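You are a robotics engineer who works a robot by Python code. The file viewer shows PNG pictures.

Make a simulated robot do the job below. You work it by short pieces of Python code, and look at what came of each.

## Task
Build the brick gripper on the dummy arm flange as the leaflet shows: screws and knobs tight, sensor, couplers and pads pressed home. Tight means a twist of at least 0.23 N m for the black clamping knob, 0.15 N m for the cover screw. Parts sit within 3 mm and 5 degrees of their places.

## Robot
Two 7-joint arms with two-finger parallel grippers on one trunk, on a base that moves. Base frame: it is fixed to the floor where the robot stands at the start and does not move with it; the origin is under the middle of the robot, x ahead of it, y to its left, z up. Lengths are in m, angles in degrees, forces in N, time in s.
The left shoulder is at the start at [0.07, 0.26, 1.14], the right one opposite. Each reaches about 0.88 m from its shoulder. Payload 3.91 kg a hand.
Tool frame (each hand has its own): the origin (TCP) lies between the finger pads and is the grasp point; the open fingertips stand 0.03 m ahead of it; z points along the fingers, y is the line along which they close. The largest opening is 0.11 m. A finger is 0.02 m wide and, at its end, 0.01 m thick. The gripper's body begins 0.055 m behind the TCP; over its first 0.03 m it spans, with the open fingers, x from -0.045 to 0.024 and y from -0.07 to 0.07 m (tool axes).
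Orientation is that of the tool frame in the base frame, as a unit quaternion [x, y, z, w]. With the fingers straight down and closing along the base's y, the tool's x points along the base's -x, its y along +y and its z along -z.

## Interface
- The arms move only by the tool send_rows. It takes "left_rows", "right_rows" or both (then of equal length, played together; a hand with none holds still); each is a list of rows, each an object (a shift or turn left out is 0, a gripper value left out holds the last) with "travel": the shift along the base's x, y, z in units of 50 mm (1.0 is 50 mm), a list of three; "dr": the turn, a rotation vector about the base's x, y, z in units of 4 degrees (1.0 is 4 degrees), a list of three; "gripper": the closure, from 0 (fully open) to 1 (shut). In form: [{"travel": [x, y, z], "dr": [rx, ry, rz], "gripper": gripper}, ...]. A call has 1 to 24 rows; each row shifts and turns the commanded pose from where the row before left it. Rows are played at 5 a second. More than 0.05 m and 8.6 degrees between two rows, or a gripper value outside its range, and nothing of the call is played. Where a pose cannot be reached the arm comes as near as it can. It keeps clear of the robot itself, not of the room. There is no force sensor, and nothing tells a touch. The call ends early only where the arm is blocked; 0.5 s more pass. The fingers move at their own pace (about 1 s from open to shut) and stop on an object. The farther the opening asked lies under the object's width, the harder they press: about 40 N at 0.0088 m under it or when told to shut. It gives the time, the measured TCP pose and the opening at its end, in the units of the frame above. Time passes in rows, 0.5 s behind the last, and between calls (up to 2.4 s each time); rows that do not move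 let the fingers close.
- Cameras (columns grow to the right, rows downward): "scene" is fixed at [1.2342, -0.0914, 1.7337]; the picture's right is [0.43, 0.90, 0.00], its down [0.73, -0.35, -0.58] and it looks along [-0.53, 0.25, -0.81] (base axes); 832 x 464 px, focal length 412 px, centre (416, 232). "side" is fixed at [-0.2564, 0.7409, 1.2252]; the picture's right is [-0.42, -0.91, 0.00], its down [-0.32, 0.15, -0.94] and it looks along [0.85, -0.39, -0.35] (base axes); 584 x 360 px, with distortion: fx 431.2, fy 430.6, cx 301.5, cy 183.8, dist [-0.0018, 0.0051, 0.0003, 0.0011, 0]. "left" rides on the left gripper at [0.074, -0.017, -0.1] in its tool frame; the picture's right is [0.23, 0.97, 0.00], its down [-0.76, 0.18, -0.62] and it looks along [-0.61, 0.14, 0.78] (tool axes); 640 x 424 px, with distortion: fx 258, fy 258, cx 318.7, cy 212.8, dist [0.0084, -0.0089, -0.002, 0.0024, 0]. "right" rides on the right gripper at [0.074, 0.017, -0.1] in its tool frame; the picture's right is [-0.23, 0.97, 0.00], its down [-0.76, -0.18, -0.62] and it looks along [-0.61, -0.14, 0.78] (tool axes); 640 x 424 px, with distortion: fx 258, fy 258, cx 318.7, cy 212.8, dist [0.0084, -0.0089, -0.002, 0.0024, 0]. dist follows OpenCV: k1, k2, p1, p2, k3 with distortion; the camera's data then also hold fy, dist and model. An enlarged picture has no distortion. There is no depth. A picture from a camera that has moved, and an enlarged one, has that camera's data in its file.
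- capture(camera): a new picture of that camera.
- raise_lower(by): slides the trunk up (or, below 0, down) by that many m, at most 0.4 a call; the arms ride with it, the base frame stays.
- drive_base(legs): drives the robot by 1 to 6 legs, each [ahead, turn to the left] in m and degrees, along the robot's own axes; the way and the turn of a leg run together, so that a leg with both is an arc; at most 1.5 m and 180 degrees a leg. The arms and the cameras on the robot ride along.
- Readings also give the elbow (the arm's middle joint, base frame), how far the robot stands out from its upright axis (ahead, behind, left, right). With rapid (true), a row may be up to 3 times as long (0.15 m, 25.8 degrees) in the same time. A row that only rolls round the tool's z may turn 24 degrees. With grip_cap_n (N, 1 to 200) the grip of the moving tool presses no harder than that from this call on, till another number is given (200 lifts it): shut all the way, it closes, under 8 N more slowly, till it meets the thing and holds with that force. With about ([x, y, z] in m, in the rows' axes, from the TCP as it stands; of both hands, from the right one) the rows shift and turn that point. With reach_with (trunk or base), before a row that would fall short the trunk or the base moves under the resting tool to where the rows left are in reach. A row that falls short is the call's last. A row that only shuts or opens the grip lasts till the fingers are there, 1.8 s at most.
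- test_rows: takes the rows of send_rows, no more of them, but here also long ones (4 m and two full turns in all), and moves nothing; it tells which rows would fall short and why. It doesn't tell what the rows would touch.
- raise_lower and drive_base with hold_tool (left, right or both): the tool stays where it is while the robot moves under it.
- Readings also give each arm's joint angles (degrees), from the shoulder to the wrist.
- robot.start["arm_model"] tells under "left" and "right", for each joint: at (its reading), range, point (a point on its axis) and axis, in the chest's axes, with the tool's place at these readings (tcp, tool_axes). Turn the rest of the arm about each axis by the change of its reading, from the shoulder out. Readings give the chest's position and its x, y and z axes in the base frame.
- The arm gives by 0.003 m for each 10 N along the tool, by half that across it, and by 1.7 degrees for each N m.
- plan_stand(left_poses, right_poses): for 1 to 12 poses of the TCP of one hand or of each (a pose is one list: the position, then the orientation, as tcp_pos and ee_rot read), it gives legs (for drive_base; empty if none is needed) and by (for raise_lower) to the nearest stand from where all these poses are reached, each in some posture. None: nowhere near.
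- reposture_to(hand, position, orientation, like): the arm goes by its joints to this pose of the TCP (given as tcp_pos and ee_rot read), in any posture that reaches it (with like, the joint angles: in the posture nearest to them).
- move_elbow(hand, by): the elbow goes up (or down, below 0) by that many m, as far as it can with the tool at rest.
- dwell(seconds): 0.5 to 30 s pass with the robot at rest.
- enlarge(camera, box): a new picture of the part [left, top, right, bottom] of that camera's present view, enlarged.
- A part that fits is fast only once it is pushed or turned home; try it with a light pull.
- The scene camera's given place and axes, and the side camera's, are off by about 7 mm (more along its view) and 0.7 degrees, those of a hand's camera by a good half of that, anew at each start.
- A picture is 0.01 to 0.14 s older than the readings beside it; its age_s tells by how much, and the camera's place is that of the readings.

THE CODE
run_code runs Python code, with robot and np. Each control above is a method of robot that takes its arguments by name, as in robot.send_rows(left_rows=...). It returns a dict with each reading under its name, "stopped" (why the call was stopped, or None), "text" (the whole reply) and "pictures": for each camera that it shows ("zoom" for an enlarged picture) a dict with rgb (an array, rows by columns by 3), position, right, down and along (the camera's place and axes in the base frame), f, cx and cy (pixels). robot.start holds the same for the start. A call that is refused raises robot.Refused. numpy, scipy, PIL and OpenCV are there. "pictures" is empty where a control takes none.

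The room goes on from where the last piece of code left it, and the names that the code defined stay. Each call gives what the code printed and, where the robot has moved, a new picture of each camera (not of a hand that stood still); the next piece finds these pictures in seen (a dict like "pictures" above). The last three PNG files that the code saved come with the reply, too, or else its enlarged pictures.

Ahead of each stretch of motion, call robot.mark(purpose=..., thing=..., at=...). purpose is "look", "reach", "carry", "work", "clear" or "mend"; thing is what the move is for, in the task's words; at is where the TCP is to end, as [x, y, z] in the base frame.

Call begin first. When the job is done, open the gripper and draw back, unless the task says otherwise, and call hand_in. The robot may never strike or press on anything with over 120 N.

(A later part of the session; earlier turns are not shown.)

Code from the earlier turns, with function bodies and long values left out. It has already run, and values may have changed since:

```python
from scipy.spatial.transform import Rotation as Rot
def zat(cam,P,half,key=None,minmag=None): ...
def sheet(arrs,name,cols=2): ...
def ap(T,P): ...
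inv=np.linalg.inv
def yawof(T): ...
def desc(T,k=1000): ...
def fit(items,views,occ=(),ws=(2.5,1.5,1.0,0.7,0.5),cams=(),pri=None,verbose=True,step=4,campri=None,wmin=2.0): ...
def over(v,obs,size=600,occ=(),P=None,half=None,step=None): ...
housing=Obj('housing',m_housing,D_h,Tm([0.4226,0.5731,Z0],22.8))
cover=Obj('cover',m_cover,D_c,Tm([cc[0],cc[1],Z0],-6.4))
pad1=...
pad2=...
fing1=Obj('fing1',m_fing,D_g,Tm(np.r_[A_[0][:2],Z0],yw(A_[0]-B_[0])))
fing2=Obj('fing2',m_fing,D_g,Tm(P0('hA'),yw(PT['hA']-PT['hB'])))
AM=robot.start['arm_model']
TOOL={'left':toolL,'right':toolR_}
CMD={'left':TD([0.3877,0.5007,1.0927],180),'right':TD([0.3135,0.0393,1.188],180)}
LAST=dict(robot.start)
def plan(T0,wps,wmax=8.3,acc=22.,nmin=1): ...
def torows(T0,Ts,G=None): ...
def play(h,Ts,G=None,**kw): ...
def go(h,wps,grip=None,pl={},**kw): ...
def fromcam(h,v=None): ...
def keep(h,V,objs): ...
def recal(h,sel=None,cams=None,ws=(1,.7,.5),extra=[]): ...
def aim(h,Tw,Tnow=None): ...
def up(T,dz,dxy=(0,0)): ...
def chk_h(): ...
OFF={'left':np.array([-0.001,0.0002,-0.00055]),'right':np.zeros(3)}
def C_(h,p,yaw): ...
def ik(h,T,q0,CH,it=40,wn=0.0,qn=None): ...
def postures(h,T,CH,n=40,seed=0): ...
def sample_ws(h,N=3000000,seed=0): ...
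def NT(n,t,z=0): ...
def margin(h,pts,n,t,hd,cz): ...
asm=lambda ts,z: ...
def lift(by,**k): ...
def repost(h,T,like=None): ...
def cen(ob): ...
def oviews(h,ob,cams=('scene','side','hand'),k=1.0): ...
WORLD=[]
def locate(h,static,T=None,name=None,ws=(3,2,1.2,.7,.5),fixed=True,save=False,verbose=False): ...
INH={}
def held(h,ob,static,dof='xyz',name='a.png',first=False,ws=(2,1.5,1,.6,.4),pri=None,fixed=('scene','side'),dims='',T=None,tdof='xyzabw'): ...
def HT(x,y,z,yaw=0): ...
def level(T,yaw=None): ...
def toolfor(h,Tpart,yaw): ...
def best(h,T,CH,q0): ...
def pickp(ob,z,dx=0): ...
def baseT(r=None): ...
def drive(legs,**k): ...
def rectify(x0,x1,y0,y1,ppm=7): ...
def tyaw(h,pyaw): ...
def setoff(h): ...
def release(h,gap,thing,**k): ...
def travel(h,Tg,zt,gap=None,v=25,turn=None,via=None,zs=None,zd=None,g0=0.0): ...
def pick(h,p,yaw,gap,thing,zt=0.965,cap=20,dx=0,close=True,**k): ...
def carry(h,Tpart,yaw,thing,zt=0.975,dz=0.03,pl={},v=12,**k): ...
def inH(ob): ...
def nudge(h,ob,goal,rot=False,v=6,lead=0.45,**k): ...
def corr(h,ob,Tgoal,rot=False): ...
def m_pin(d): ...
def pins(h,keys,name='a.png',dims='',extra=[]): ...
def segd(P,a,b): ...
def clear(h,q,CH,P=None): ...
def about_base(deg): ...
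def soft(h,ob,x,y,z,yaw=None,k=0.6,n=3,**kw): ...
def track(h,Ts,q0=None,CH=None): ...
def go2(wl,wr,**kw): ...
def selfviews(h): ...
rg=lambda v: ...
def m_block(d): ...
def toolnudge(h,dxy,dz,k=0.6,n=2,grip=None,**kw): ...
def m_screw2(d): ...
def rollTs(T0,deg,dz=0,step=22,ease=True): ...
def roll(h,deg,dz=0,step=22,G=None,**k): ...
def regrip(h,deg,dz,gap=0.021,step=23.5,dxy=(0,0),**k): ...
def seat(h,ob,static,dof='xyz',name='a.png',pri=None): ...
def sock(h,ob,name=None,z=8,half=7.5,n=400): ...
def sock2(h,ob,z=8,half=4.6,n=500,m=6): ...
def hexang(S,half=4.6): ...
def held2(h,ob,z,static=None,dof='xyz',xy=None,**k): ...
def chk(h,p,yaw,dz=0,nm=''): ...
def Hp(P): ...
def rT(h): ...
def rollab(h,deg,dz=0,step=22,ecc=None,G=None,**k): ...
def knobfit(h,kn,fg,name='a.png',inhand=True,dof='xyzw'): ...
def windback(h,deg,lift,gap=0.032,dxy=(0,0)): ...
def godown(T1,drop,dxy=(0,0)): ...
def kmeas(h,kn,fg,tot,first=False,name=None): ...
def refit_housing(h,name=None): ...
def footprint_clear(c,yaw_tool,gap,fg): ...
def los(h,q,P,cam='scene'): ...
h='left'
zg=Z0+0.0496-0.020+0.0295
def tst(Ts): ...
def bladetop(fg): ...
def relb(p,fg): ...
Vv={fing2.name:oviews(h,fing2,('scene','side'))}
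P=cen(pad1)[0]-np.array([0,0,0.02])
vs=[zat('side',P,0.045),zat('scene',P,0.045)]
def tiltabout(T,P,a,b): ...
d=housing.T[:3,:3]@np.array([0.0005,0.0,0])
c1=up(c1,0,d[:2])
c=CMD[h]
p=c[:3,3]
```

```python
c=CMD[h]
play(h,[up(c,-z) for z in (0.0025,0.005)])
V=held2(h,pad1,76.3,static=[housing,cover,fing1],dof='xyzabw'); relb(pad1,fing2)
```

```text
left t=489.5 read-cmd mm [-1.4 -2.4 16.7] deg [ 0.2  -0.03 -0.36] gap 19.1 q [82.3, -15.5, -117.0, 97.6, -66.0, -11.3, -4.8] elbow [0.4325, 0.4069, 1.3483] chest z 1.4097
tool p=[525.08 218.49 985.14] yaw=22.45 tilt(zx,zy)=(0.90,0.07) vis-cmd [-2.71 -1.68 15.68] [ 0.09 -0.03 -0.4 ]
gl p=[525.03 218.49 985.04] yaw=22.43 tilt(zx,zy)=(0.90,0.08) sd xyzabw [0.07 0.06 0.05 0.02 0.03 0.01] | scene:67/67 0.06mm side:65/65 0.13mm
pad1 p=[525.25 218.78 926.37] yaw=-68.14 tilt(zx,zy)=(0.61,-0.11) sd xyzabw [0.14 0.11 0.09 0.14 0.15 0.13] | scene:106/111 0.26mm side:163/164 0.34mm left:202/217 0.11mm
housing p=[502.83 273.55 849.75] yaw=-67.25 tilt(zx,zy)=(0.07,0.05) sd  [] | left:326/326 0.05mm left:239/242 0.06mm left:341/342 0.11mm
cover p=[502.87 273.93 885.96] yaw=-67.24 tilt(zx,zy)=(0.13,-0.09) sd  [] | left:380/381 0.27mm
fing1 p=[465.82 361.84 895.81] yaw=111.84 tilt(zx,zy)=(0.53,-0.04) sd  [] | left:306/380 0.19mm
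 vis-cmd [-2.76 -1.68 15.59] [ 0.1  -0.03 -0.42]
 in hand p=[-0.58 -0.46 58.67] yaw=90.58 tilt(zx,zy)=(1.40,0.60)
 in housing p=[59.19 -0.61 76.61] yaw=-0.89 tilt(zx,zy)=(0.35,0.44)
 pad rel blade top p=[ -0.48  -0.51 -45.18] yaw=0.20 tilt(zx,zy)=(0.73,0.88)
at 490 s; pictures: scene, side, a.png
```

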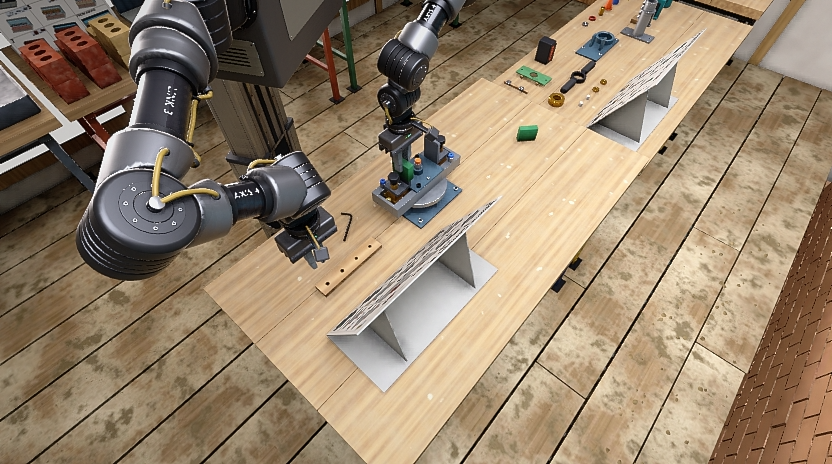

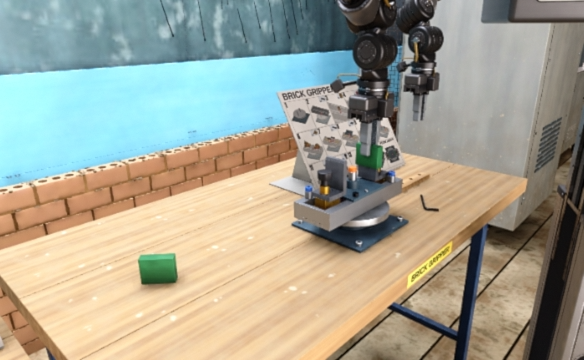

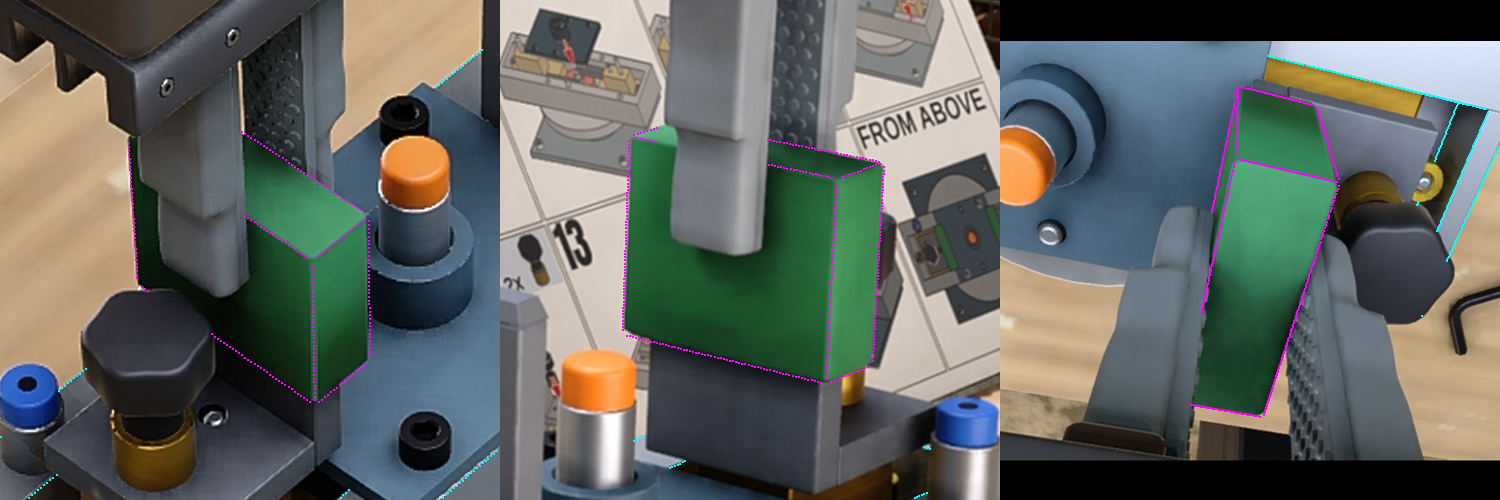

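```python
c=CMD[h]
play(h,[up(c,z) for z in (0.006,0.012,0.0155,0.0172)])
V=held2(h,pad1,77.2,static=[housing,cover,fing1],dof='xyzabw'); relb(pad1,fing2)
T0=fing2.T.copy(); Vv={fing2.name:oviews(h,fing2,('scene','side'))}; fit([(fing2,'xyzabw','')],Vv,WORLD+[pad1,TOOL[h]],ws=(2,1.5,1,.6)); print(desc(inv(housing.T)@fing2.T)); fing2.T=T0
```

```text
left t=490.5 read-cmd mm [-1.3 -2.4 -0.5] deg [ 0.2  -0.03 -0.36] gap 19.1 q [82.4, -15.4, -116.8, 98.4, -66.1, -11.7, -4.1] elbow [0.4299, 0.4099, 1.35] chest z 1.4102
tool p=[525.16 218.54 985.16] yaw=22.42 tilt(zx,zy)=(0.93,0.03) vis-cmd [-2.63 -1.63 -1.5 ] [ 0.05 -0.05 -0.44]
gl p=[525.12 218.53 985.05] yaw=22.40 tilt(zx,zy)=(0.93,0.04) sd xyzabw [0.07 0.06 0.06 0.02 0.03 0.01] | scene:67/67 0.06mm side:65/65 0.14mm
pad1 p=[525.3  218.73 926.46] yaw=-68.14 tilt(zx,zy)=(0.67,-0.01) sd xyzabw [0.13 0.1  0.09 0.13 0.15 0.13] | scene:107/111 0.26mm side:163/164 0.32mm left:205/215 0.10mm
housing p=[502.83 273.55 849.75] yaw=-67.25 tilt(zx,zy)=(0.07,0.05) sd  [] | left:329/329 0.05mm left:241/242 0.06mm left:343/343 0.10mm
cover p=[502.87 273.93 885.96] yaw=-67.24 tilt(zx,zy)=(0.13,-0.09) sd  [] | left:378/380 0.26mm
fing1 p=[465.82 361.84 895.81] yaw=111.84 tilt(zx,zy)=(0.53,-0.04) sd  [] | left:313/380 0.23mm
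 vis-cmd [-2.67 -1.64 -1.61] [ 0.06 -0.05 -0.45]
 in hand p=[-0.64 -0.44 58.58] yaw=90.55 tilt(zx,zy)=(1.49,0.58)
 in housing p=[59.26 -0.58 76.69] yaw=-0.89 tilt(zx,zy)=(0.29,0.53)
 pad rel blade top p=[ -0.42  -0.47 -45.09] yaw=0.20 tilt(zx,zy)=(0.66,0.97)
fing2 p=[539.5  184.87 896.2 ] yaw=-68.13 tilt(zx,zy)=(-0.20,-0.16) sd xyzabw [0.17 0.12 0.11 0.21 0.32 0.2 ] | scene:138/138 0.10mm side:121/122 0.17mm
p=[95.97 -0.54 46.42] yaw=-0.88 tilt(zx,zy)=(0.08,-0.33)
at 491 s; pictures: scene, side, a.png
```

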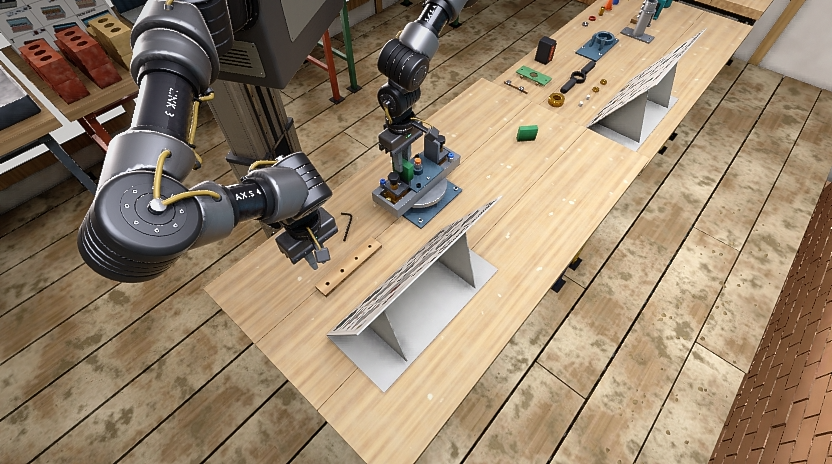

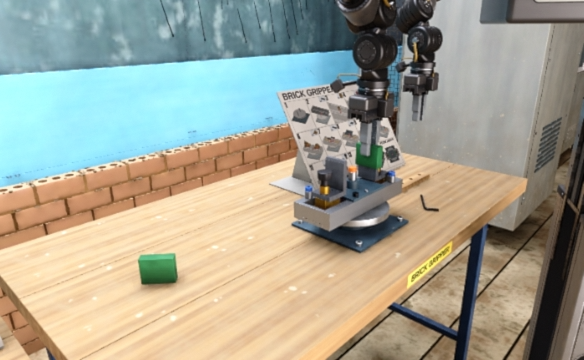

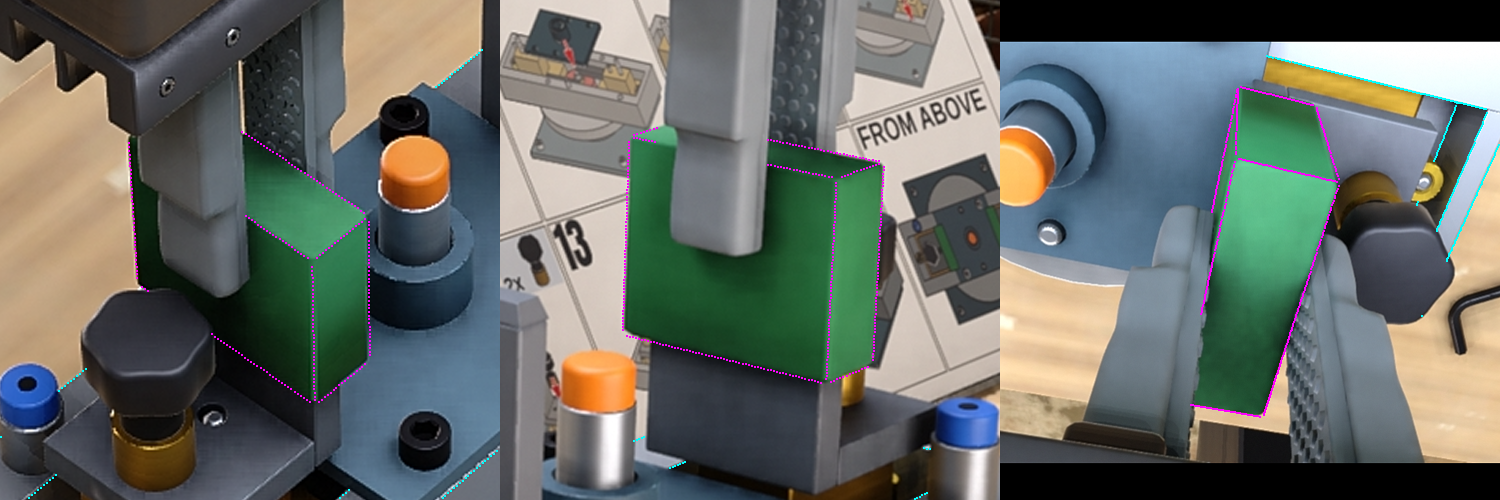

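```python
c=CMD[h]
play(h,[up(c,0.0011)])
V=held2(h,pad1,77.2,static=[housing,cover,fing1],dof='xyzabw'); relb(pad1,fing2)
T0=fing2.T.copy(); Vv={fing2.name:oviews(h,fing2,('scene','side'))}; fit([(fing2,'xyzabw','')],Vv,WORLD+[pad1,TOOL[h]],ws=(2,1.5,1,.6)); print(desc(inv(housing.T)@fing2.T)); fing2.T=T0
```

```text
left t=490.8 read-cmd mm [-1.3 -2.4 -1.6] deg [ 0.2  -0.03 -0.36] gap 19.1 q [82.4, -15.4, -116.8, 98.4, -66.1, -11.7, -4.1] elbow [0.4299, 0.4099, 1.35] chest z 1.4104
tool p=[525.15 218.55 985.15] yaw=22.42 tilt(zx,zy)=(0.94,0.03) vis-cmd [-2.64 -1.63 -2.61] [ 0.05 -0.06 -0.43]
gl p=[525.12 218.53 985.05] yaw=22.41 tilt(zx,zy)=(0.93,0.05) sd xyzabw [0.07 0.06 0.05 0.02 0.03 0.01] | scene:67/67 0.06mm side:65/65 0.13mm
pad1 p=[525.33 218.77 926.46] yaw=-68.14 tilt(zx,zy)=(0.65,-0.04) sd xyzabw [0.13 0.1  0.1  0.14 0.15 0.13] | scene:106/111 0.25mm side:164/165 0.33mm left:202/214 0.09mm
housing p=[502.83 273.55 849.75] yaw=-67.25 tilt(zx,zy)=(0.07,0.05) sd  [] | left:329/329 0.05mm left:242/242 0.06mm left:342/343 0.11mm
cover p=[502.87 273.93 885.96] yaw=-67.24 tilt(zx,zy)=(0.13,-0.09) sd  [] | left:378/380 0.26mm
fing1 p=[465.82 361.84 895.81] yaw=111.84 tilt(zx,zy)=(0.53,-0.04) sd  [] | left:309/380 0.22mm
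 vis-cmd [-2.66 -1.65 -2.71] [ 0.07 -0.06 -0.44]
 in hand p=[-0.61 -0.46 58.59] yaw=90.55 tilt(zx,zy)=(1.47,0.60)
 in housing p=[59.24 -0.54 76.69] yaw=-0.89 tilt(zx,zy)=(0.31,0.50)
 pad rel blade top p=[ -0.44  -0.43 -45.09] yaw=0.20 tilt(zx,zy)=(0.68,0.94)
fing2 p=[539.51 184.87 896.2 ] yaw=-68.12 tilt(zx,zy)=(-0.19,-0.16) sd xyzabw [0.17 0.12 0.11 0.21 0.32 0.2 ] | scene:138/138 0.11mm side:121/122 0.16mm
p=[95.97 -0.53 46.42] yaw=-0.87 tilt(zx,zy)=(0.09,-0.32)
at 491 s; pictures: scene, side, a.png
```

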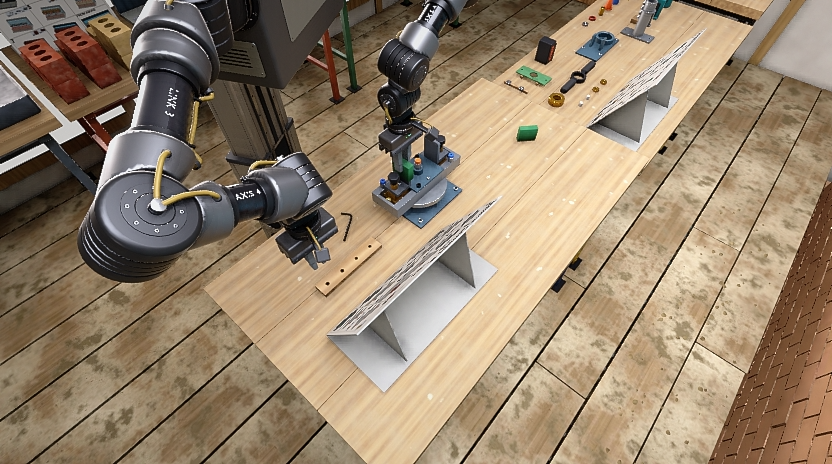

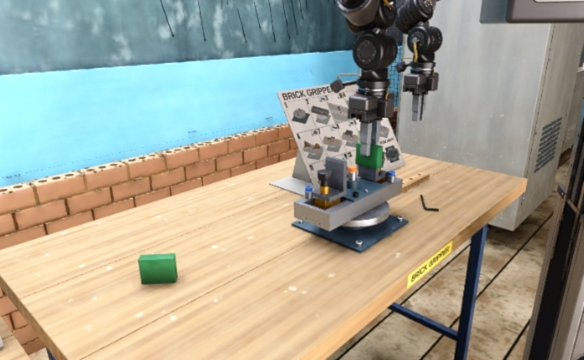

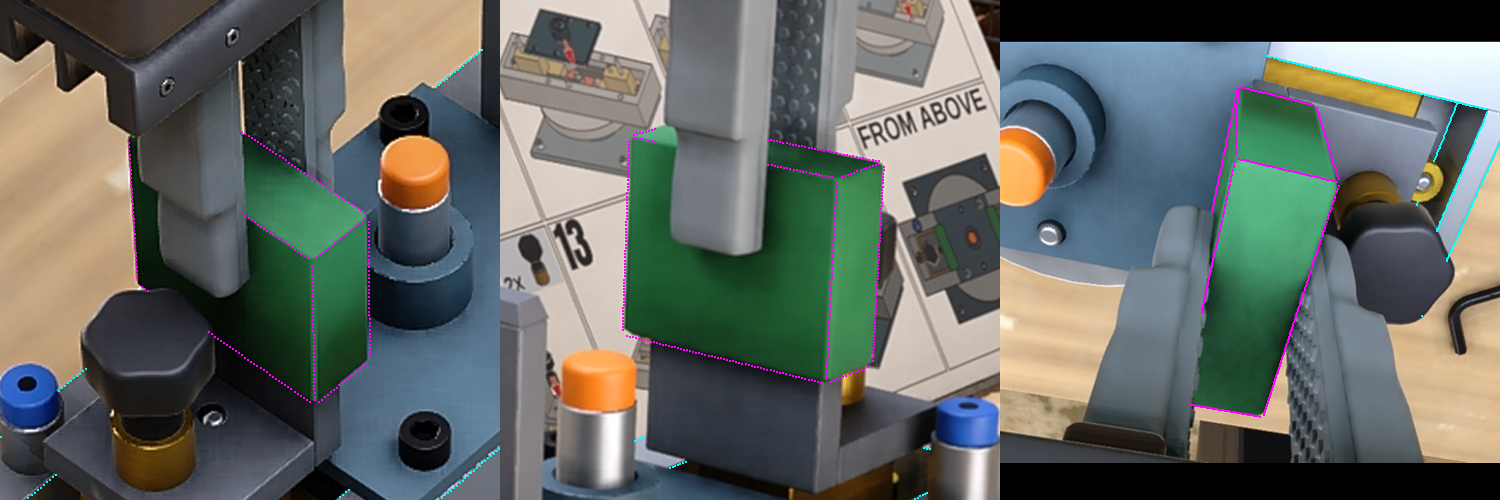

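```python
if pad1 not in WORLD: WORLD.append(pad1)
c=CMD[h]
for yw in (70.5,):
  for dz in (0.0,0.03,0.05,0.07,0.1):
    Tg=up(C_(h,pickp(pad2,zg),yw),dz)
    wp=travel(h,Tg,1.045,0.036,zd=Tg[2,3]+0.07); Ts,G=plan(c,wp)
    print(yw,dz,len(Ts),robot.test_rows(left_rows=torows(c,Ts))['text'][:300])
print(CMD['right'][:3,3], LAST['chest position'])
q=track(h,Ts); print(np.round(q[-1],1)); print(AM[h]['range'])
```

```text
70.5 0.0 16 left hand would fall short: row 15, 16 (row 15: joint 3 at its end (1 is at the shoulder); short by 0.023 m and 0.0 degrees; another posture of the arm reaches the last pose; with reach_with the robot looks for a place from which the rows are in reach)
70.5 0.03 16 every row is in reach
70.5 0.05 16 every row is in reach
70.5 0.07 16 every row is in reach
70.5 0.1 16 every row is in reach
[ 0.719  -0.0731  1.    ] [0.2583, -0.0003, 1.4104]
[  79.4   11.9 -128.3   33.8  -55.9   25.6  -35.8    0.   403.4]
[[-66.0, 170.0], [-23.0, 147.0], [-147.0, 147.0], [2.0, 144.0], [-84.0, 84.0], [-115.0, 115.0], [-172.0, 172.0]]
at 491 s; pictures: scene, side
```

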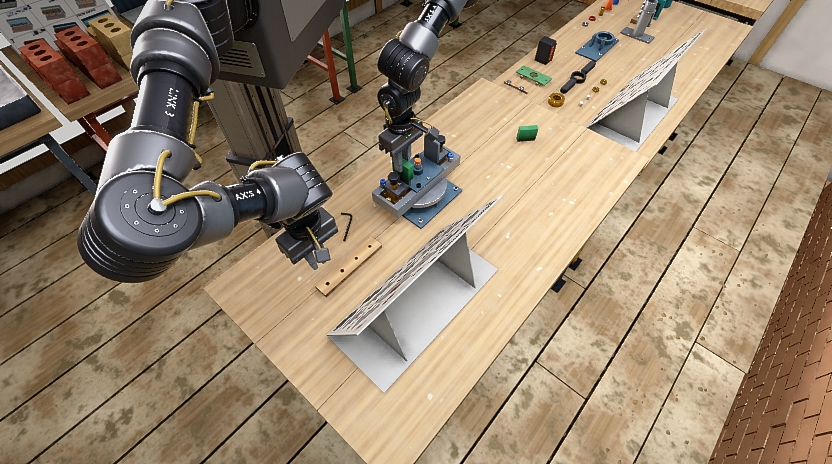

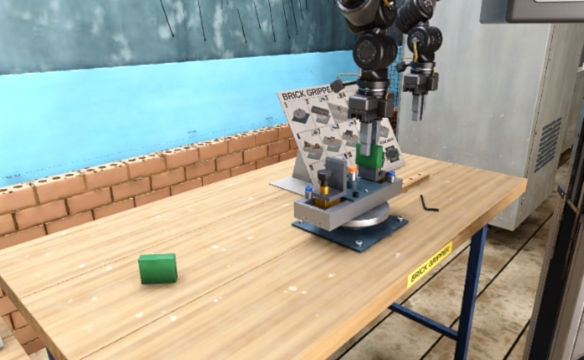

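```python
release(h,0.030,'green pad')
OFF[h]=np.array([-0.003,-0.0015,-0.0005])
Tg=C_(h,pickp(pad2,zg),70.5); robot.mark(purpose='reach',thing='green pad',at=[float(x) for x in Tg[:3,3]])
Th=up(Tg,0.07)
wp=travel(h,Th,1.035,0.038,zd=Th[2,3]+0.04); go(h,wp)
t,V=locate(h,[pad2],T=rT(h),name='a.png')
print('pad rel tool',desc(inv(t.T)@pad2.T))
pad1.pri=[1,1,1,.7,.7,1]; Vv={pad1.name:oviews(h,pad1,('scene','side'),1.15)}; fit([(pad1,'xyzabw','')],Vv,WORLD,ws=(2,1.5,1,.6)); print(desc(inv(housing.T)@pad1.T)); relb(pad1,fing2)
```

```text
left t=491.6 read-cmd mm [-2.  -1.8 -0.1] deg [ 0.19 -0.03  0.11] gap 30.2 q [82.6, -15.3, -116.6, 98.7, -66.4, -11.5, -3.5] elbow [0.4286, 0.4131, 1.3524] chest z 1.4106
15 rows
left t=495.1 read-cmd mm [-1.7 -1.6 -0.6] deg [-0.16  0.03 -0.13] gap 37.7 q [75.7, 9.4, -132.8, 28.4, -51.6, 29.5, -34.4] elbow [0.3061, 0.522, 1.2979] chest z 1.4117
tool p=[447.36 699.98 927.82] yaw=70.94 tilt(zx,zy)=(0.26,-0.60) vis-cmd [-3.51 -0.86 -1.28] [-0.61 -0.26  0.45]
pad rel tool p=[  0.65  -0.3  128.32] yaw=90.49 tilt(zx,zy)=(-0.49,0.44)
pad1 p=[525.54 218.52 926.22] yaw=-68.89 tilt(zx,zy)=(0.19,0.12) sd xyzabw [0.22 0.18 0.07 0.24 0.22 0.2 ] | scene:136/144 0.16mm side:199/199 0.17mm
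p=[59.55 -0.44 76.45] yaw=-1.64 tilt(zx,zy)=(-0.02,0.14)
 pad rel blade top p=[ -0.13  -0.33 -45.33] yaw=-0.55 tilt(zx,zy)=(0.36,0.57)
at 495 s; pictures: scene, left, side, a.png
```

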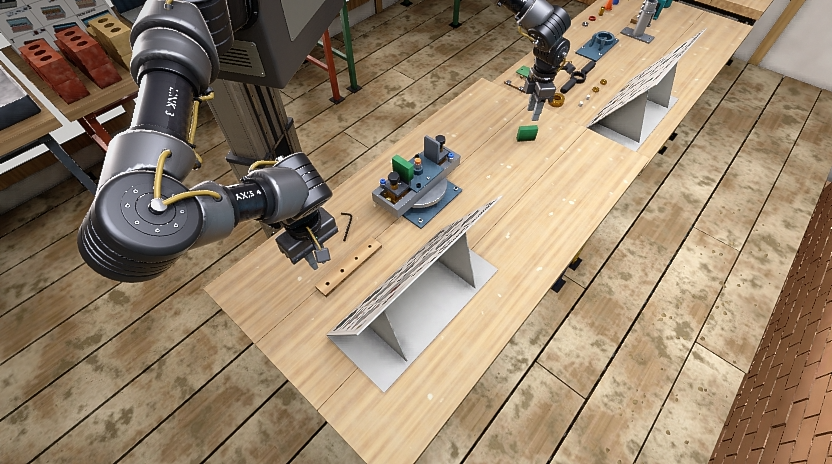

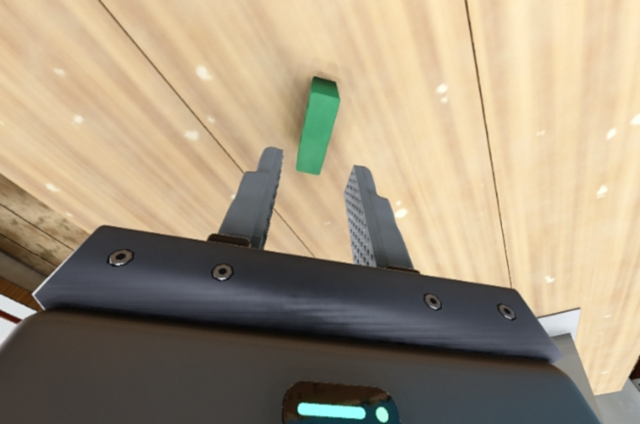

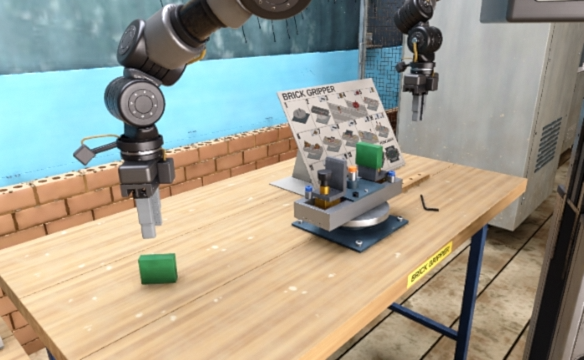

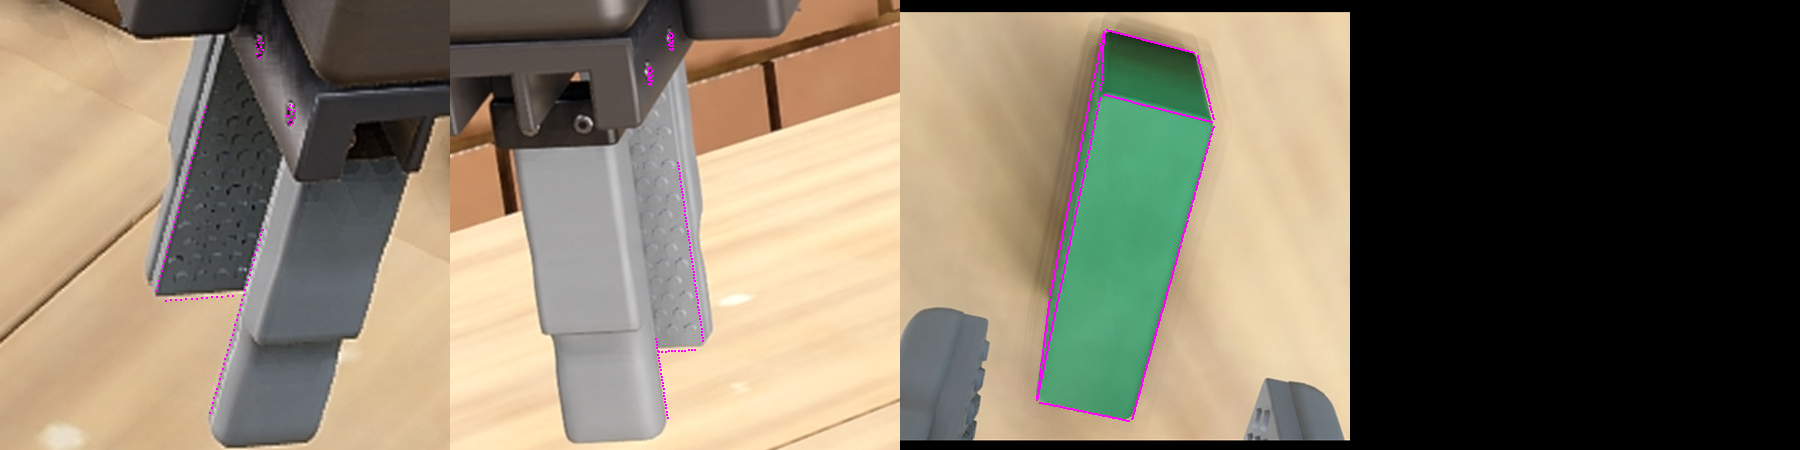

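```python
lift(-0.069)
t,V=locate(h,[pad2],T=rT(h),name='a.png')
print('pad rel tool',desc(inv(t.T)@pad2.T))
```

```text
trunk -0.07099999999999995
left t=496.5 read-cmd mm [-1.5 -1.5  0.7] deg [-0.09 -0.07 -0.13] gap 37.7 q [75.9, 9.5, -133.3, 28.7, -51.2, 29.7, -33.9] elbow [0.3075, 0.5216, 1.2285] chest z 1.3407
right t=496.5 read-cmd mm [ 1.3 -0.3 -2.1] deg [-0.02  0.11 -0.19] gap 10.9 q [78.3, 72.5, -123.0, 138.0, -59.7, -33.7, -2.8] elbow [0.8604, -0.2401, 1.2959] chest z 1.3407
tool p=[447.4  700.12 859.58] yaw=70.98 tilt(zx,zy)=(0.32,0.07) vis-cmd [-3.47 -0.72 -0.52] [ 0.07 -0.32  0.48]
pad rel tool p=[-0.76  0.4  60.08] yaw=90.53 tilt(zx,zy)=(0.17,0.28)
at 496 s; pictures: scene, right, left, side, a.png
```

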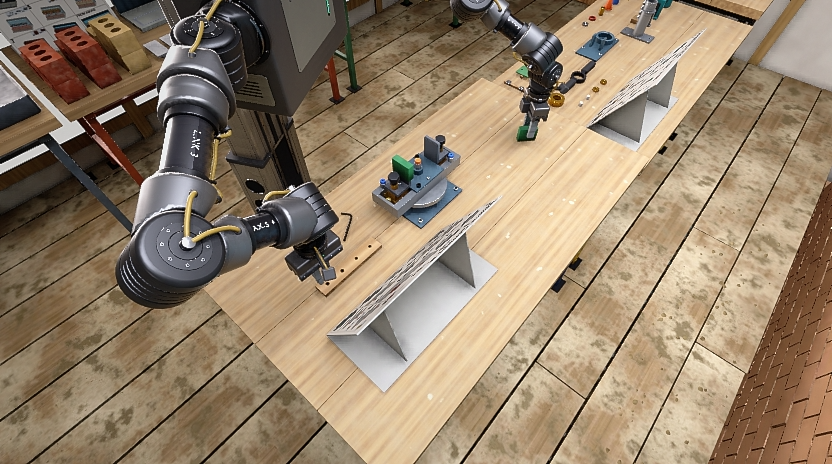

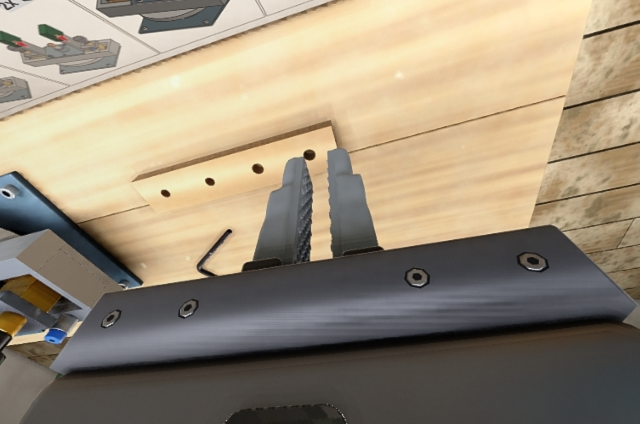

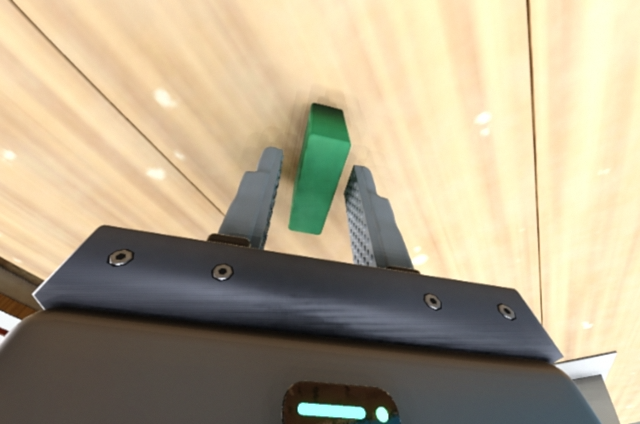

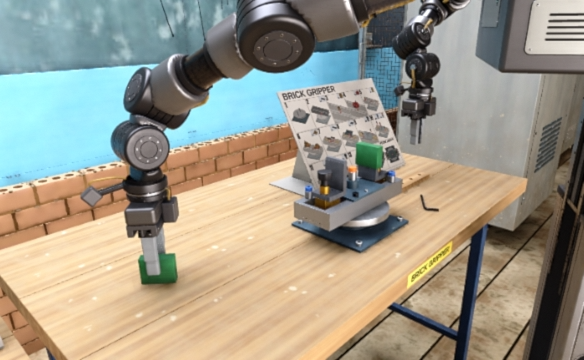

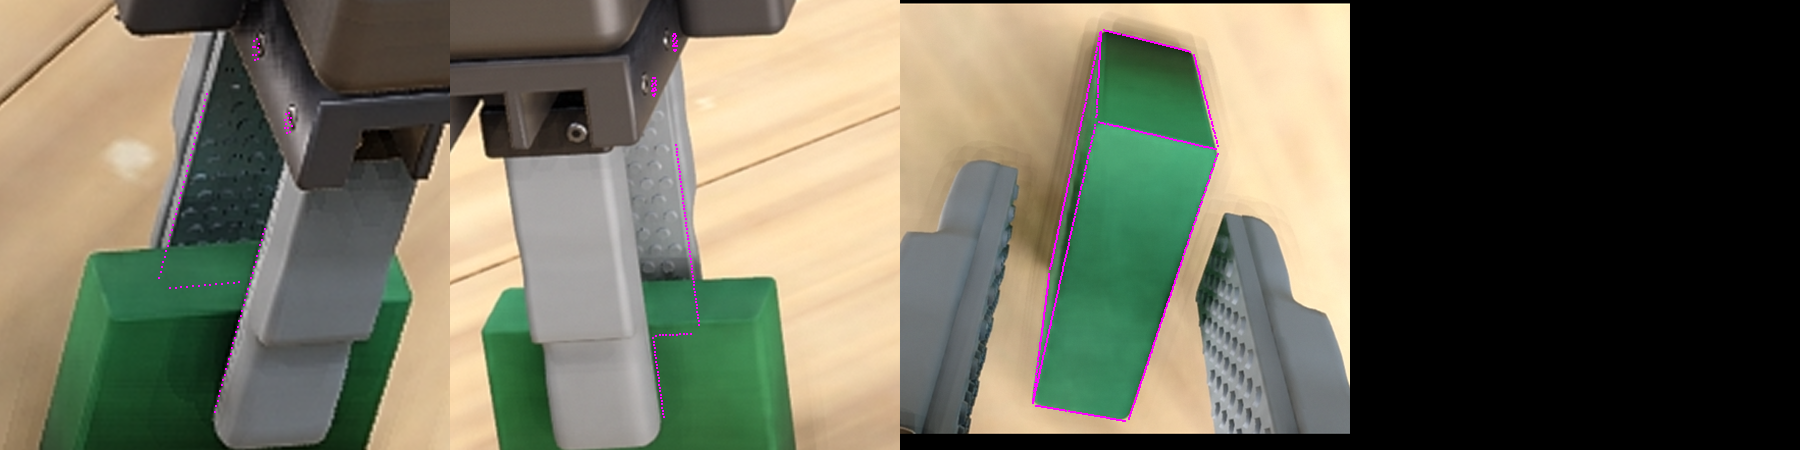

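```python
INH[h]=inv(t.T)@pad2.T; INH[h][1,3]=-0.0004
play(h,[CMD[h]],[0.0],grip_cap_n=200)
fing1.pri=[1.5,1.5,.4,.5,.5,1]
Vv={fing1.name:oviews(h,fing1,('scene','side'))}; fit([(fing1,'xyzabw','')],Vv,WORLD,ws=(2,1.5,1,.6)); print(desc(inv(housing.T)@fing1.T))
bt=Hp(bladetop(fing1)); print(bt); OFF[h]=np.array([-0.0028,-0.002,-0.0004])
py=-0.9
yw=tyaw(h,yawof(housing.T)+py); print(yw)
assert 0.018<LAST['left_finger_gap']<0.0205
carry(h,HT(bt[0],bt[1],129.5,py),yw,'green pad',zt=1.056,dz=0.052,v=12)
V=held(h,pad2,[housing,cover,fing1,pad1],dof='xyzabw',T=rT(h),name='a.png'); relb(pad2,fing1)
```

```text
left t=497.1 read-cmd mm [-1.2 -1.4  0.6] deg [-0.09 -0.07 -0.13] gap 19.2 q [75.9, 9.4, -133.3, 28.7, -51.2, 29.7, -33.9] elbow [0.3084, 0.5217, 1.2262] chest z 1.3407
fing1 p=[465.85 361.85 895.81] yaw=111.81 tilt(zx,zy)=(0.51,-0.05) sd xyzabw [0.16 0.12 0.08 0.11 0.18 0.18] | scene:190/192 0.20mm side:316/319 0.17mm
p=[-95.72  -0.02  46.08] yaw=179.06 tilt(zx,zy)=(0.26,0.37)
[-59.3197  -0.1271 121.5611]
22.37647082147045
16 rows
left t=500.9 read-cmd mm [-2.2 -2.5  0.1] deg [-0.13  0.09 -0.  ] gap 19.2 q [98.2, 3.9, -108.2, 116.7, -70.5, -0.3, -6.0] elbow [0.3543, 0.5066, 1.3853] chest z 1.3406
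tool p=[ 479.78  329.01 1039.78] yaw=22.39 tilt(zx,zy)=(-0.03,-0.14) vis-cmd [-3.81 -1.21  0.07] [-0.14  0.03  0.01]
gl p=[ 479.79  328.97 1039.72] yaw=22.39 tilt(zx,zy)=(-0.03,-0.14) sd xyzabw [0.06 0.06 0.05 0.02 0.02 0.01] | scene:61/61 0.18mm side:68/68 0.15mm
pad2 p=[478.64 328.57 979.8 ] yaw=-67.56 tilt(zx,zy)=(0.43,0.07) sd xyzabw [0.1  0.08 0.08 0.11 0.12 0.13] | scene:126/126 0.24mm side:176/184 0.18mm left:201/215 0.07mm
housing p=[502.83 273.55 849.75] yaw=-67.25 tilt(zx,zy)=(0.07,0.05) sd  [] | left:422/430 0.12mm left:229/230 0.07mm left:279/279 0.08mm
cover p=[502.87 273.93 885.96] yaw=-67.24 tilt(zx,zy)=(0.13,-0.09) sd  [] | left:374/380 0.21mm
fing1 p=[465.85 361.85 895.81] yaw=111.81 tilt(zx,zy)=(0.51,-0.05) sd  [] | left:172/174 0.18mm
pad1 p=[525.54 218.52 926.22] yaw=-68.89 tilt(zx,zy)=(0.19,0.12) sd  [] | left:286/397 0.20mm
 vis-cmd [-3.8  -1.26  0.01] [-0.14  0.03  0.01]
 in hand p=[-1.12 -0.19 59.92] yaw=89.95 tilt(zx,zy)=(0.34,0.22)
 in housing p=[-60.06  -1.22 130.07] yaw=-0.31 tilt(zx,zy)=(0.12,0.34)
 pad rel blade top p=[0.76 1.16 8.49] yaw=-179.37 tilt(zx,zy)=(0.15,0.03)
at 501 s; pictures: scene, left, side, a.png
```

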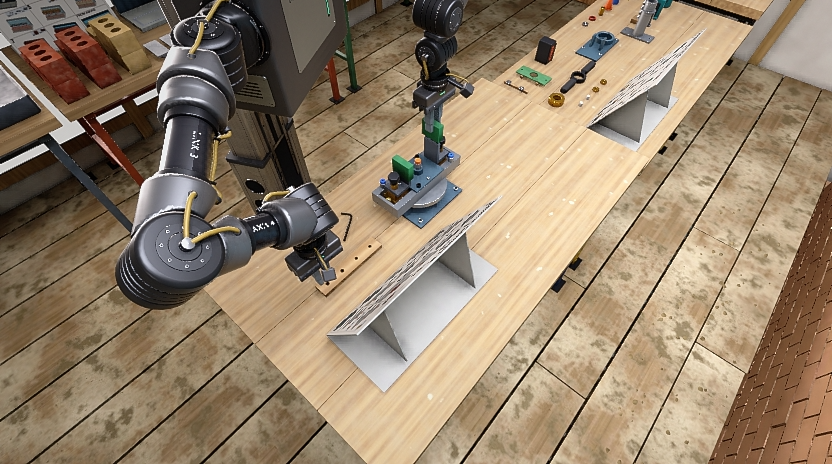

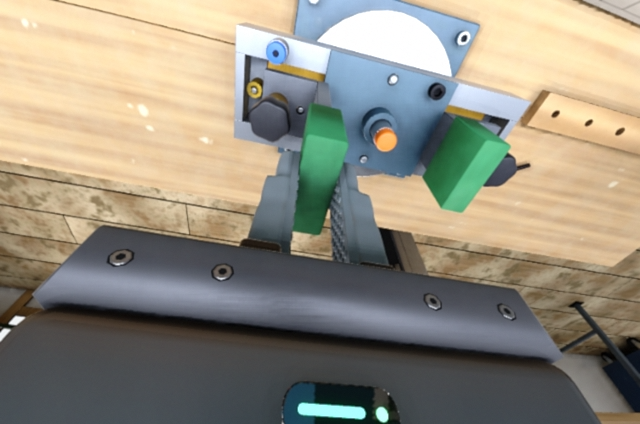

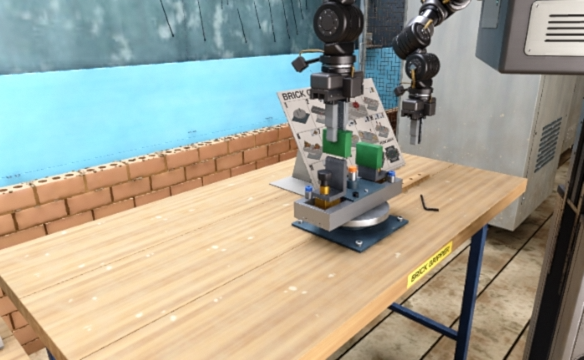

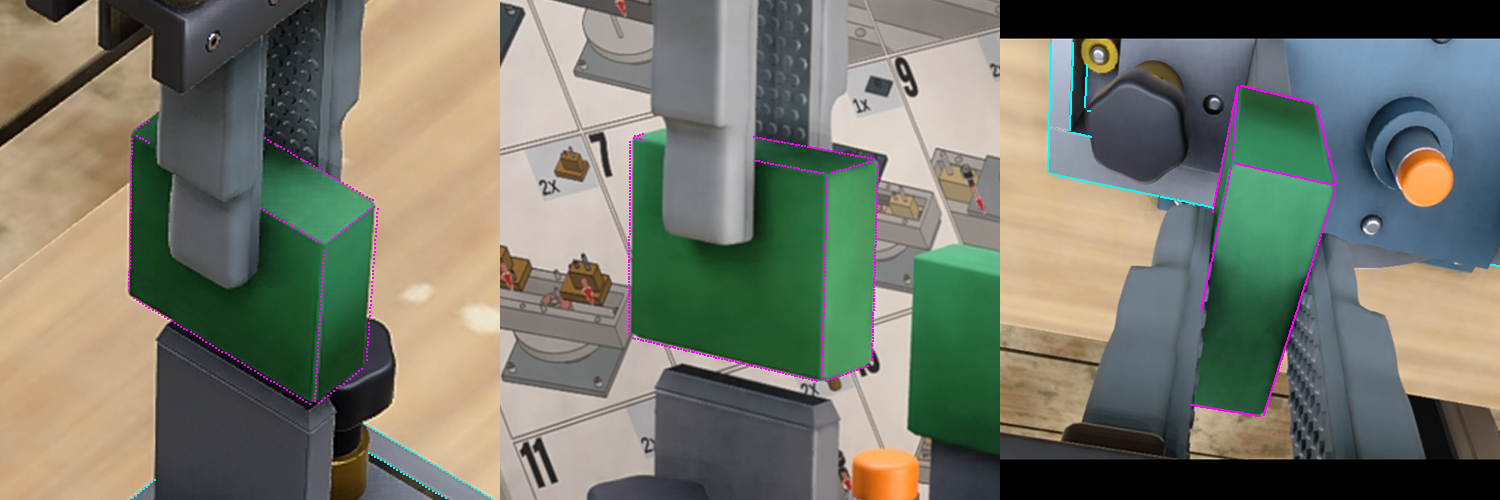

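```python
soft(h,pad2,-59.4,-0.2,124.5,yaw=-0.9,k=0.85,n=2) if False else None
e=inH(pad2); rel=inv(housing.T)@pad2.T
Gt=HT(e[0]+0.85*(-59.4-e[0]),e[1]+0.85*(-0.2-e[1]),111.5,yawof(rel)+0.85*(-0.9-yawof(rel))); setoff(h); Tc=corr(h,pad2,Gt,'yaw')
play(h,[up(Tc,z) for z in (0.0155,0.011,0.006,0.0)])
V=held(h,pad2,[housing,cover,pad1],dof='xyzabw',T=rT(h),name='a.png'); relb(pad2,fing1)
```

```text
left t=502.0 read-cmd mm [-0.7 -1.9 -0.2] deg [-0.13  0.09  0.03] gap 19.2 q [96.5, 3.1, -110.6, 115.0, -68.9, -2.2, -7.6] elbow [0.3558, 0.507, 1.3734] chest z 1.3411
tool p=[ 481.13  328.91 1020.58] yaw=21.86 tilt(zx,zy)=(-0.09,-0.16) vis-cmd [-3.45 -1.1  -0.56] [-0.16  0.09 -0.01]
gl p=[ 481.19  328.81 1020.54] yaw=21.86 tilt(zx,zy)=(-0.10,-0.15) sd xyzabw [0.06 0.06 0.05 0.02 0.02 0.01] | scene:60/60 0.24mm side:68/68 0.14mm
pad2 p=[480.01 328.4  960.69] yaw=-67.99 tilt(zx,zy)=(0.46,0.17) sd xyzabw [0.09 0.08 0.08 0.11 0.11 0.12] | scene:126/126 0.28mm side:168/180 0.22mm left:203/214 0.06mm
housing p=[502.83 273.55 849.75] yaw=-67.25 tilt(zx,zy)=(0.07,0.05) sd  [] | left:415/418 0.13mm left:227/227 0.07mm left:291/293 0.08mm
cover p=[502.87 273.93 885.96] yaw=-67.24 tilt(zx,zy)=(0.13,-0.09) sd  [] | left:380/383 0.22mm
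pad1 p=[525.54 218.52 926.22] yaw=-68.89 tilt(zx,zy)=(0.19,0.12) sd  [] | left:296/405 0.19mm
 vis-cmd [-3.39 -1.21 -0.6 ] [-0.15  0.1  -0.02]
 in hand p=[-1.09 -0.17 59.86] yaw=89.84 tilt(zx,zy)=(0.34,0.11)
 in housing p=[-59.38   0.01 110.96] yaw=-0.74 tilt(zx,zy)=(0.04,0.41)
 pad rel blade top p=[  0.02  -0.2  -10.6 ] yaw=-179.80 tilt(zx,zy)=(0.22,-0.04)
at 502 s; pictures: scene, left, side, a.png
```

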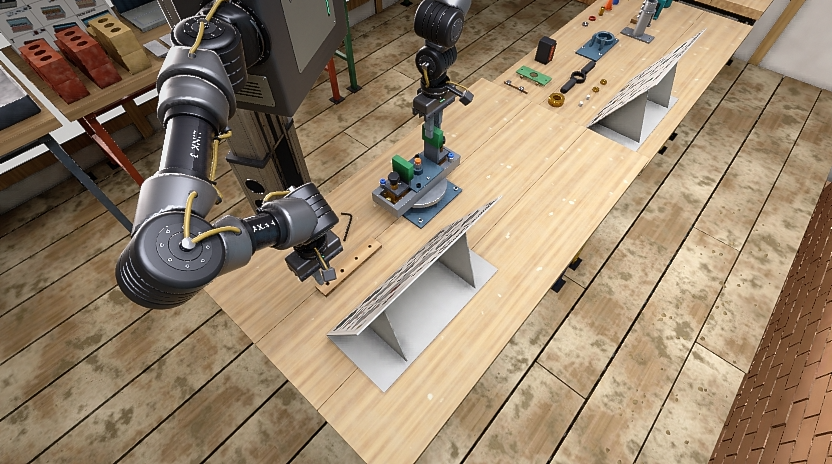

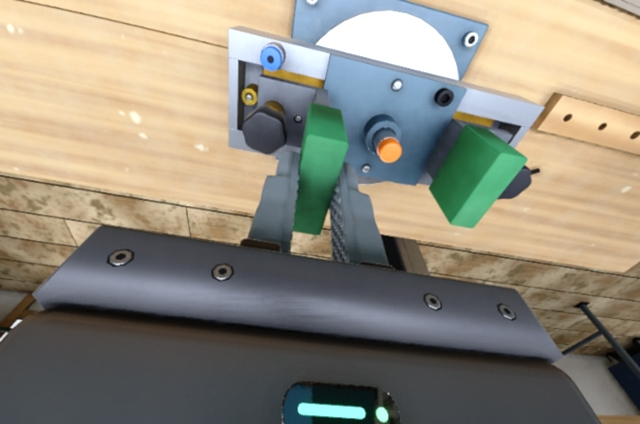

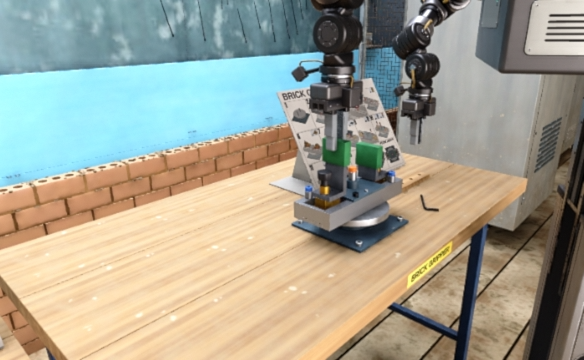

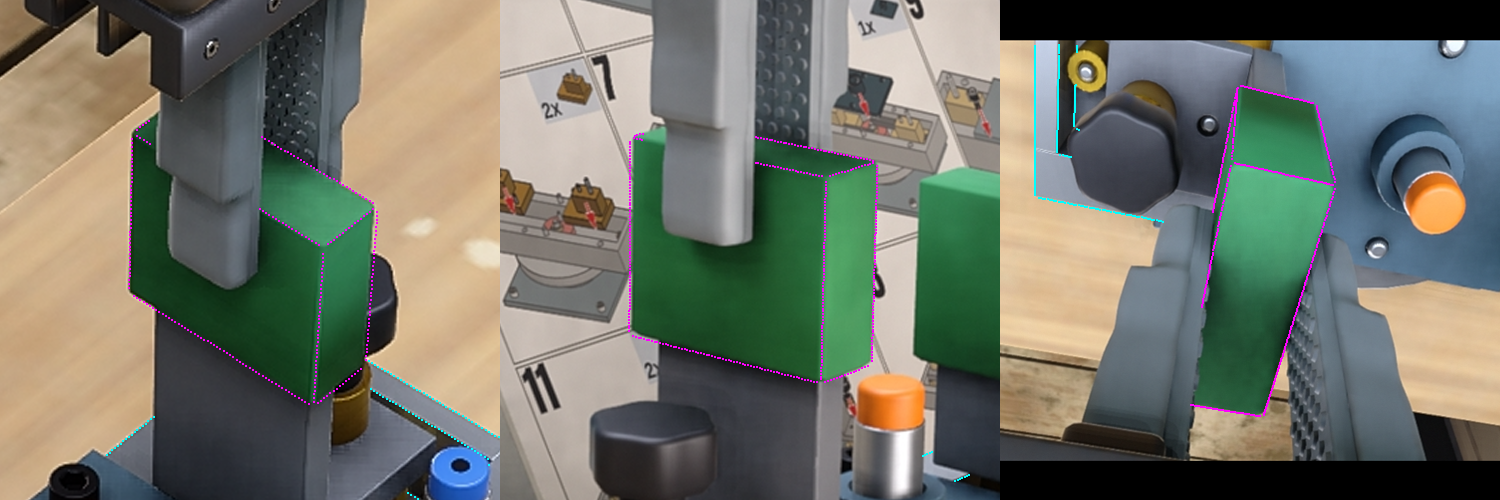

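```python
c=CMD[h]
play(h,[up(c,-z) for z in (0.009,0.019,0.027,0.033,0.0365)])
V=held2(h,pad2,76.8,static=[housing,cover,pad1],dof='xyzabw',name=None); relb(pad2,fing1)
assert inH(pad2)[2]<78.5
c=CMD[h]; p=c[:3,3]
robot.mark(purpose='work',thing='green pad',at=[float(p[0]),float(p[1]),float(p[2])])
play(h,[up(c,-z) for z in (0.0035,0.007,0.0105,0.0135)])
V=held2(h,pad2,76.5,static=[housing,cover,pad1],dof='xyzabw'); relb(pad2,fing1)
```

```text
left t=503.3 read-cmd mm [-1.9 -1.4  1.4] deg [-0.02  0.11  0.03] gap 19.2 q [92.4, 2.5, -113.1, 112.2, -67.8, -6.1, -9.9] elbow [0.3589, 0.5049, 1.3457] chest z 1.3423
tool p=[480.74 328.87 986.36] yaw=21.93 tilt(zx,zy)=(-0.05,-0.01) vis-cmd [-3.84 -1.14  1.71] [-0.01  0.05  0.06]
gl p=[480.78 328.81 986.33] yaw=21.93 tilt(zx,zy)=(-0.07,0.00) sd xyzabw [0.05 0.06 0.05 0.03 0.02 0.01] | scene:58/58 0.15mm side:68/68 0.11mm
pad2 p=[479.6  328.55 926.32] yaw=-68.01 tilt(zx,zy)=(0.41,-0.04) sd xyzabw [0.1  0.08 0.08 0.12 0.12 0.12] | scene:121/121 0.31mm side:152/152 0.18mm left:201/214 0.05mm
housing p=[502.83 273.55 849.75] yaw=-67.25 tilt(zx,zy)=(0.07,0.05) sd  [] | left:377/384 0.09mm left:233/233 0.06mm left:300/301 0.08mm
cover p=[502.87 273.93 885.96] yaw=-67.24 tilt(zx,zy)=(0.13,-0.09) sd  [] | left:378/381 0.22mm
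pad1 p=[525.54 218.52 926.22] yaw=-68.89 tilt(zx,zy)=(0.19,0.12) sd  [] | left:296/424 0.15mm
 vis-cmd [-3.8  -1.21  1.69] [0.   0.07 0.06]
 in hand p=[-1.13 -0.18 60.01] yaw=89.94 tilt(zx,zy)=(0.30,0.17)
 in housing p=[-59.69  -0.26  76.59] yaw=-0.76 tilt(zx,zy)=(0.21,0.28)
 pad rel blade top p=[  0.17  -0.15 -44.98] yaw=-179.82 tilt(zx,zy)=(0.05,0.09)
left t=504.3 read-cmd mm [-1.9 -1.5 14.9] deg [0.11 0.02 0.14] gap 19.2 q [92.2, 2.5, -113.1, 111.6, -67.8, -6.1, -10.4] elbow [0.3574, 0.5031, 1.3427] chest z 1.3417
tool p=[480.74 328.7  986.29] yaw=21.97 tilt(zx,zy)=(-0.00,0.09) vis-cmd [-3.84 -1.31 15.15] [0.09 0.   0.09]
gl p=[480.78 328.66 986.27] yaw=21.97 tilt(zx,zy)=(-0.02,0.09) sd xyzabw [0.05 0.06 0.05 0.02 0.02 0.01] | scene:58/58 0.15mm side:68/68 0.15mm
pad2 p=[479.58 328.5  926.19] yaw=-68.00 tilt(zx,zy)=(0.40,-0.14) sd xyzabw [0.1  0.08 0.08 0.12 0.12 0.12] | scene:122/122 0.31mm side:150/152 0.20mm left:199/214 0.06mm
housing p=[502.83 273.55 849.75] yaw=-67.25 tilt(zx,zy)=(0.07,0.05) sd  [] | left:378/382 0.08mm left:234/234 0.07mm left:304/304 0.09mm
cover p=[502.87 273.93 885.96] yaw=-67.24 tilt(zx,zy)=(0.13,-0.09) sd  [] | left:379/380 0.21mm
pad1 p=[525.54 218.52 926.22] yaw=-68.89 tilt(zx,zy)=(0.19,0.12) sd  [] | left:294/424 0.14mm
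 vis-cmd [-3.8  -1.36 15.12] [0.09 0.02 0.09]
 in hand p=[-1.19 -0.2  60.08] yaw=89.97 tilt(zx,zy)=(0.33,0.19)
 in housing p=[-59.65  -0.3   76.46] yaw=-0.75 tilt(zx,zy)=(0.31,0.23)
 pad rel blade top p=[  0.12  -0.11 -45.11] yaw=-179.81 tilt(zx,zy)=(-0.04,0.14)
at 504 s; pictures: scene, left, side, a.png
```

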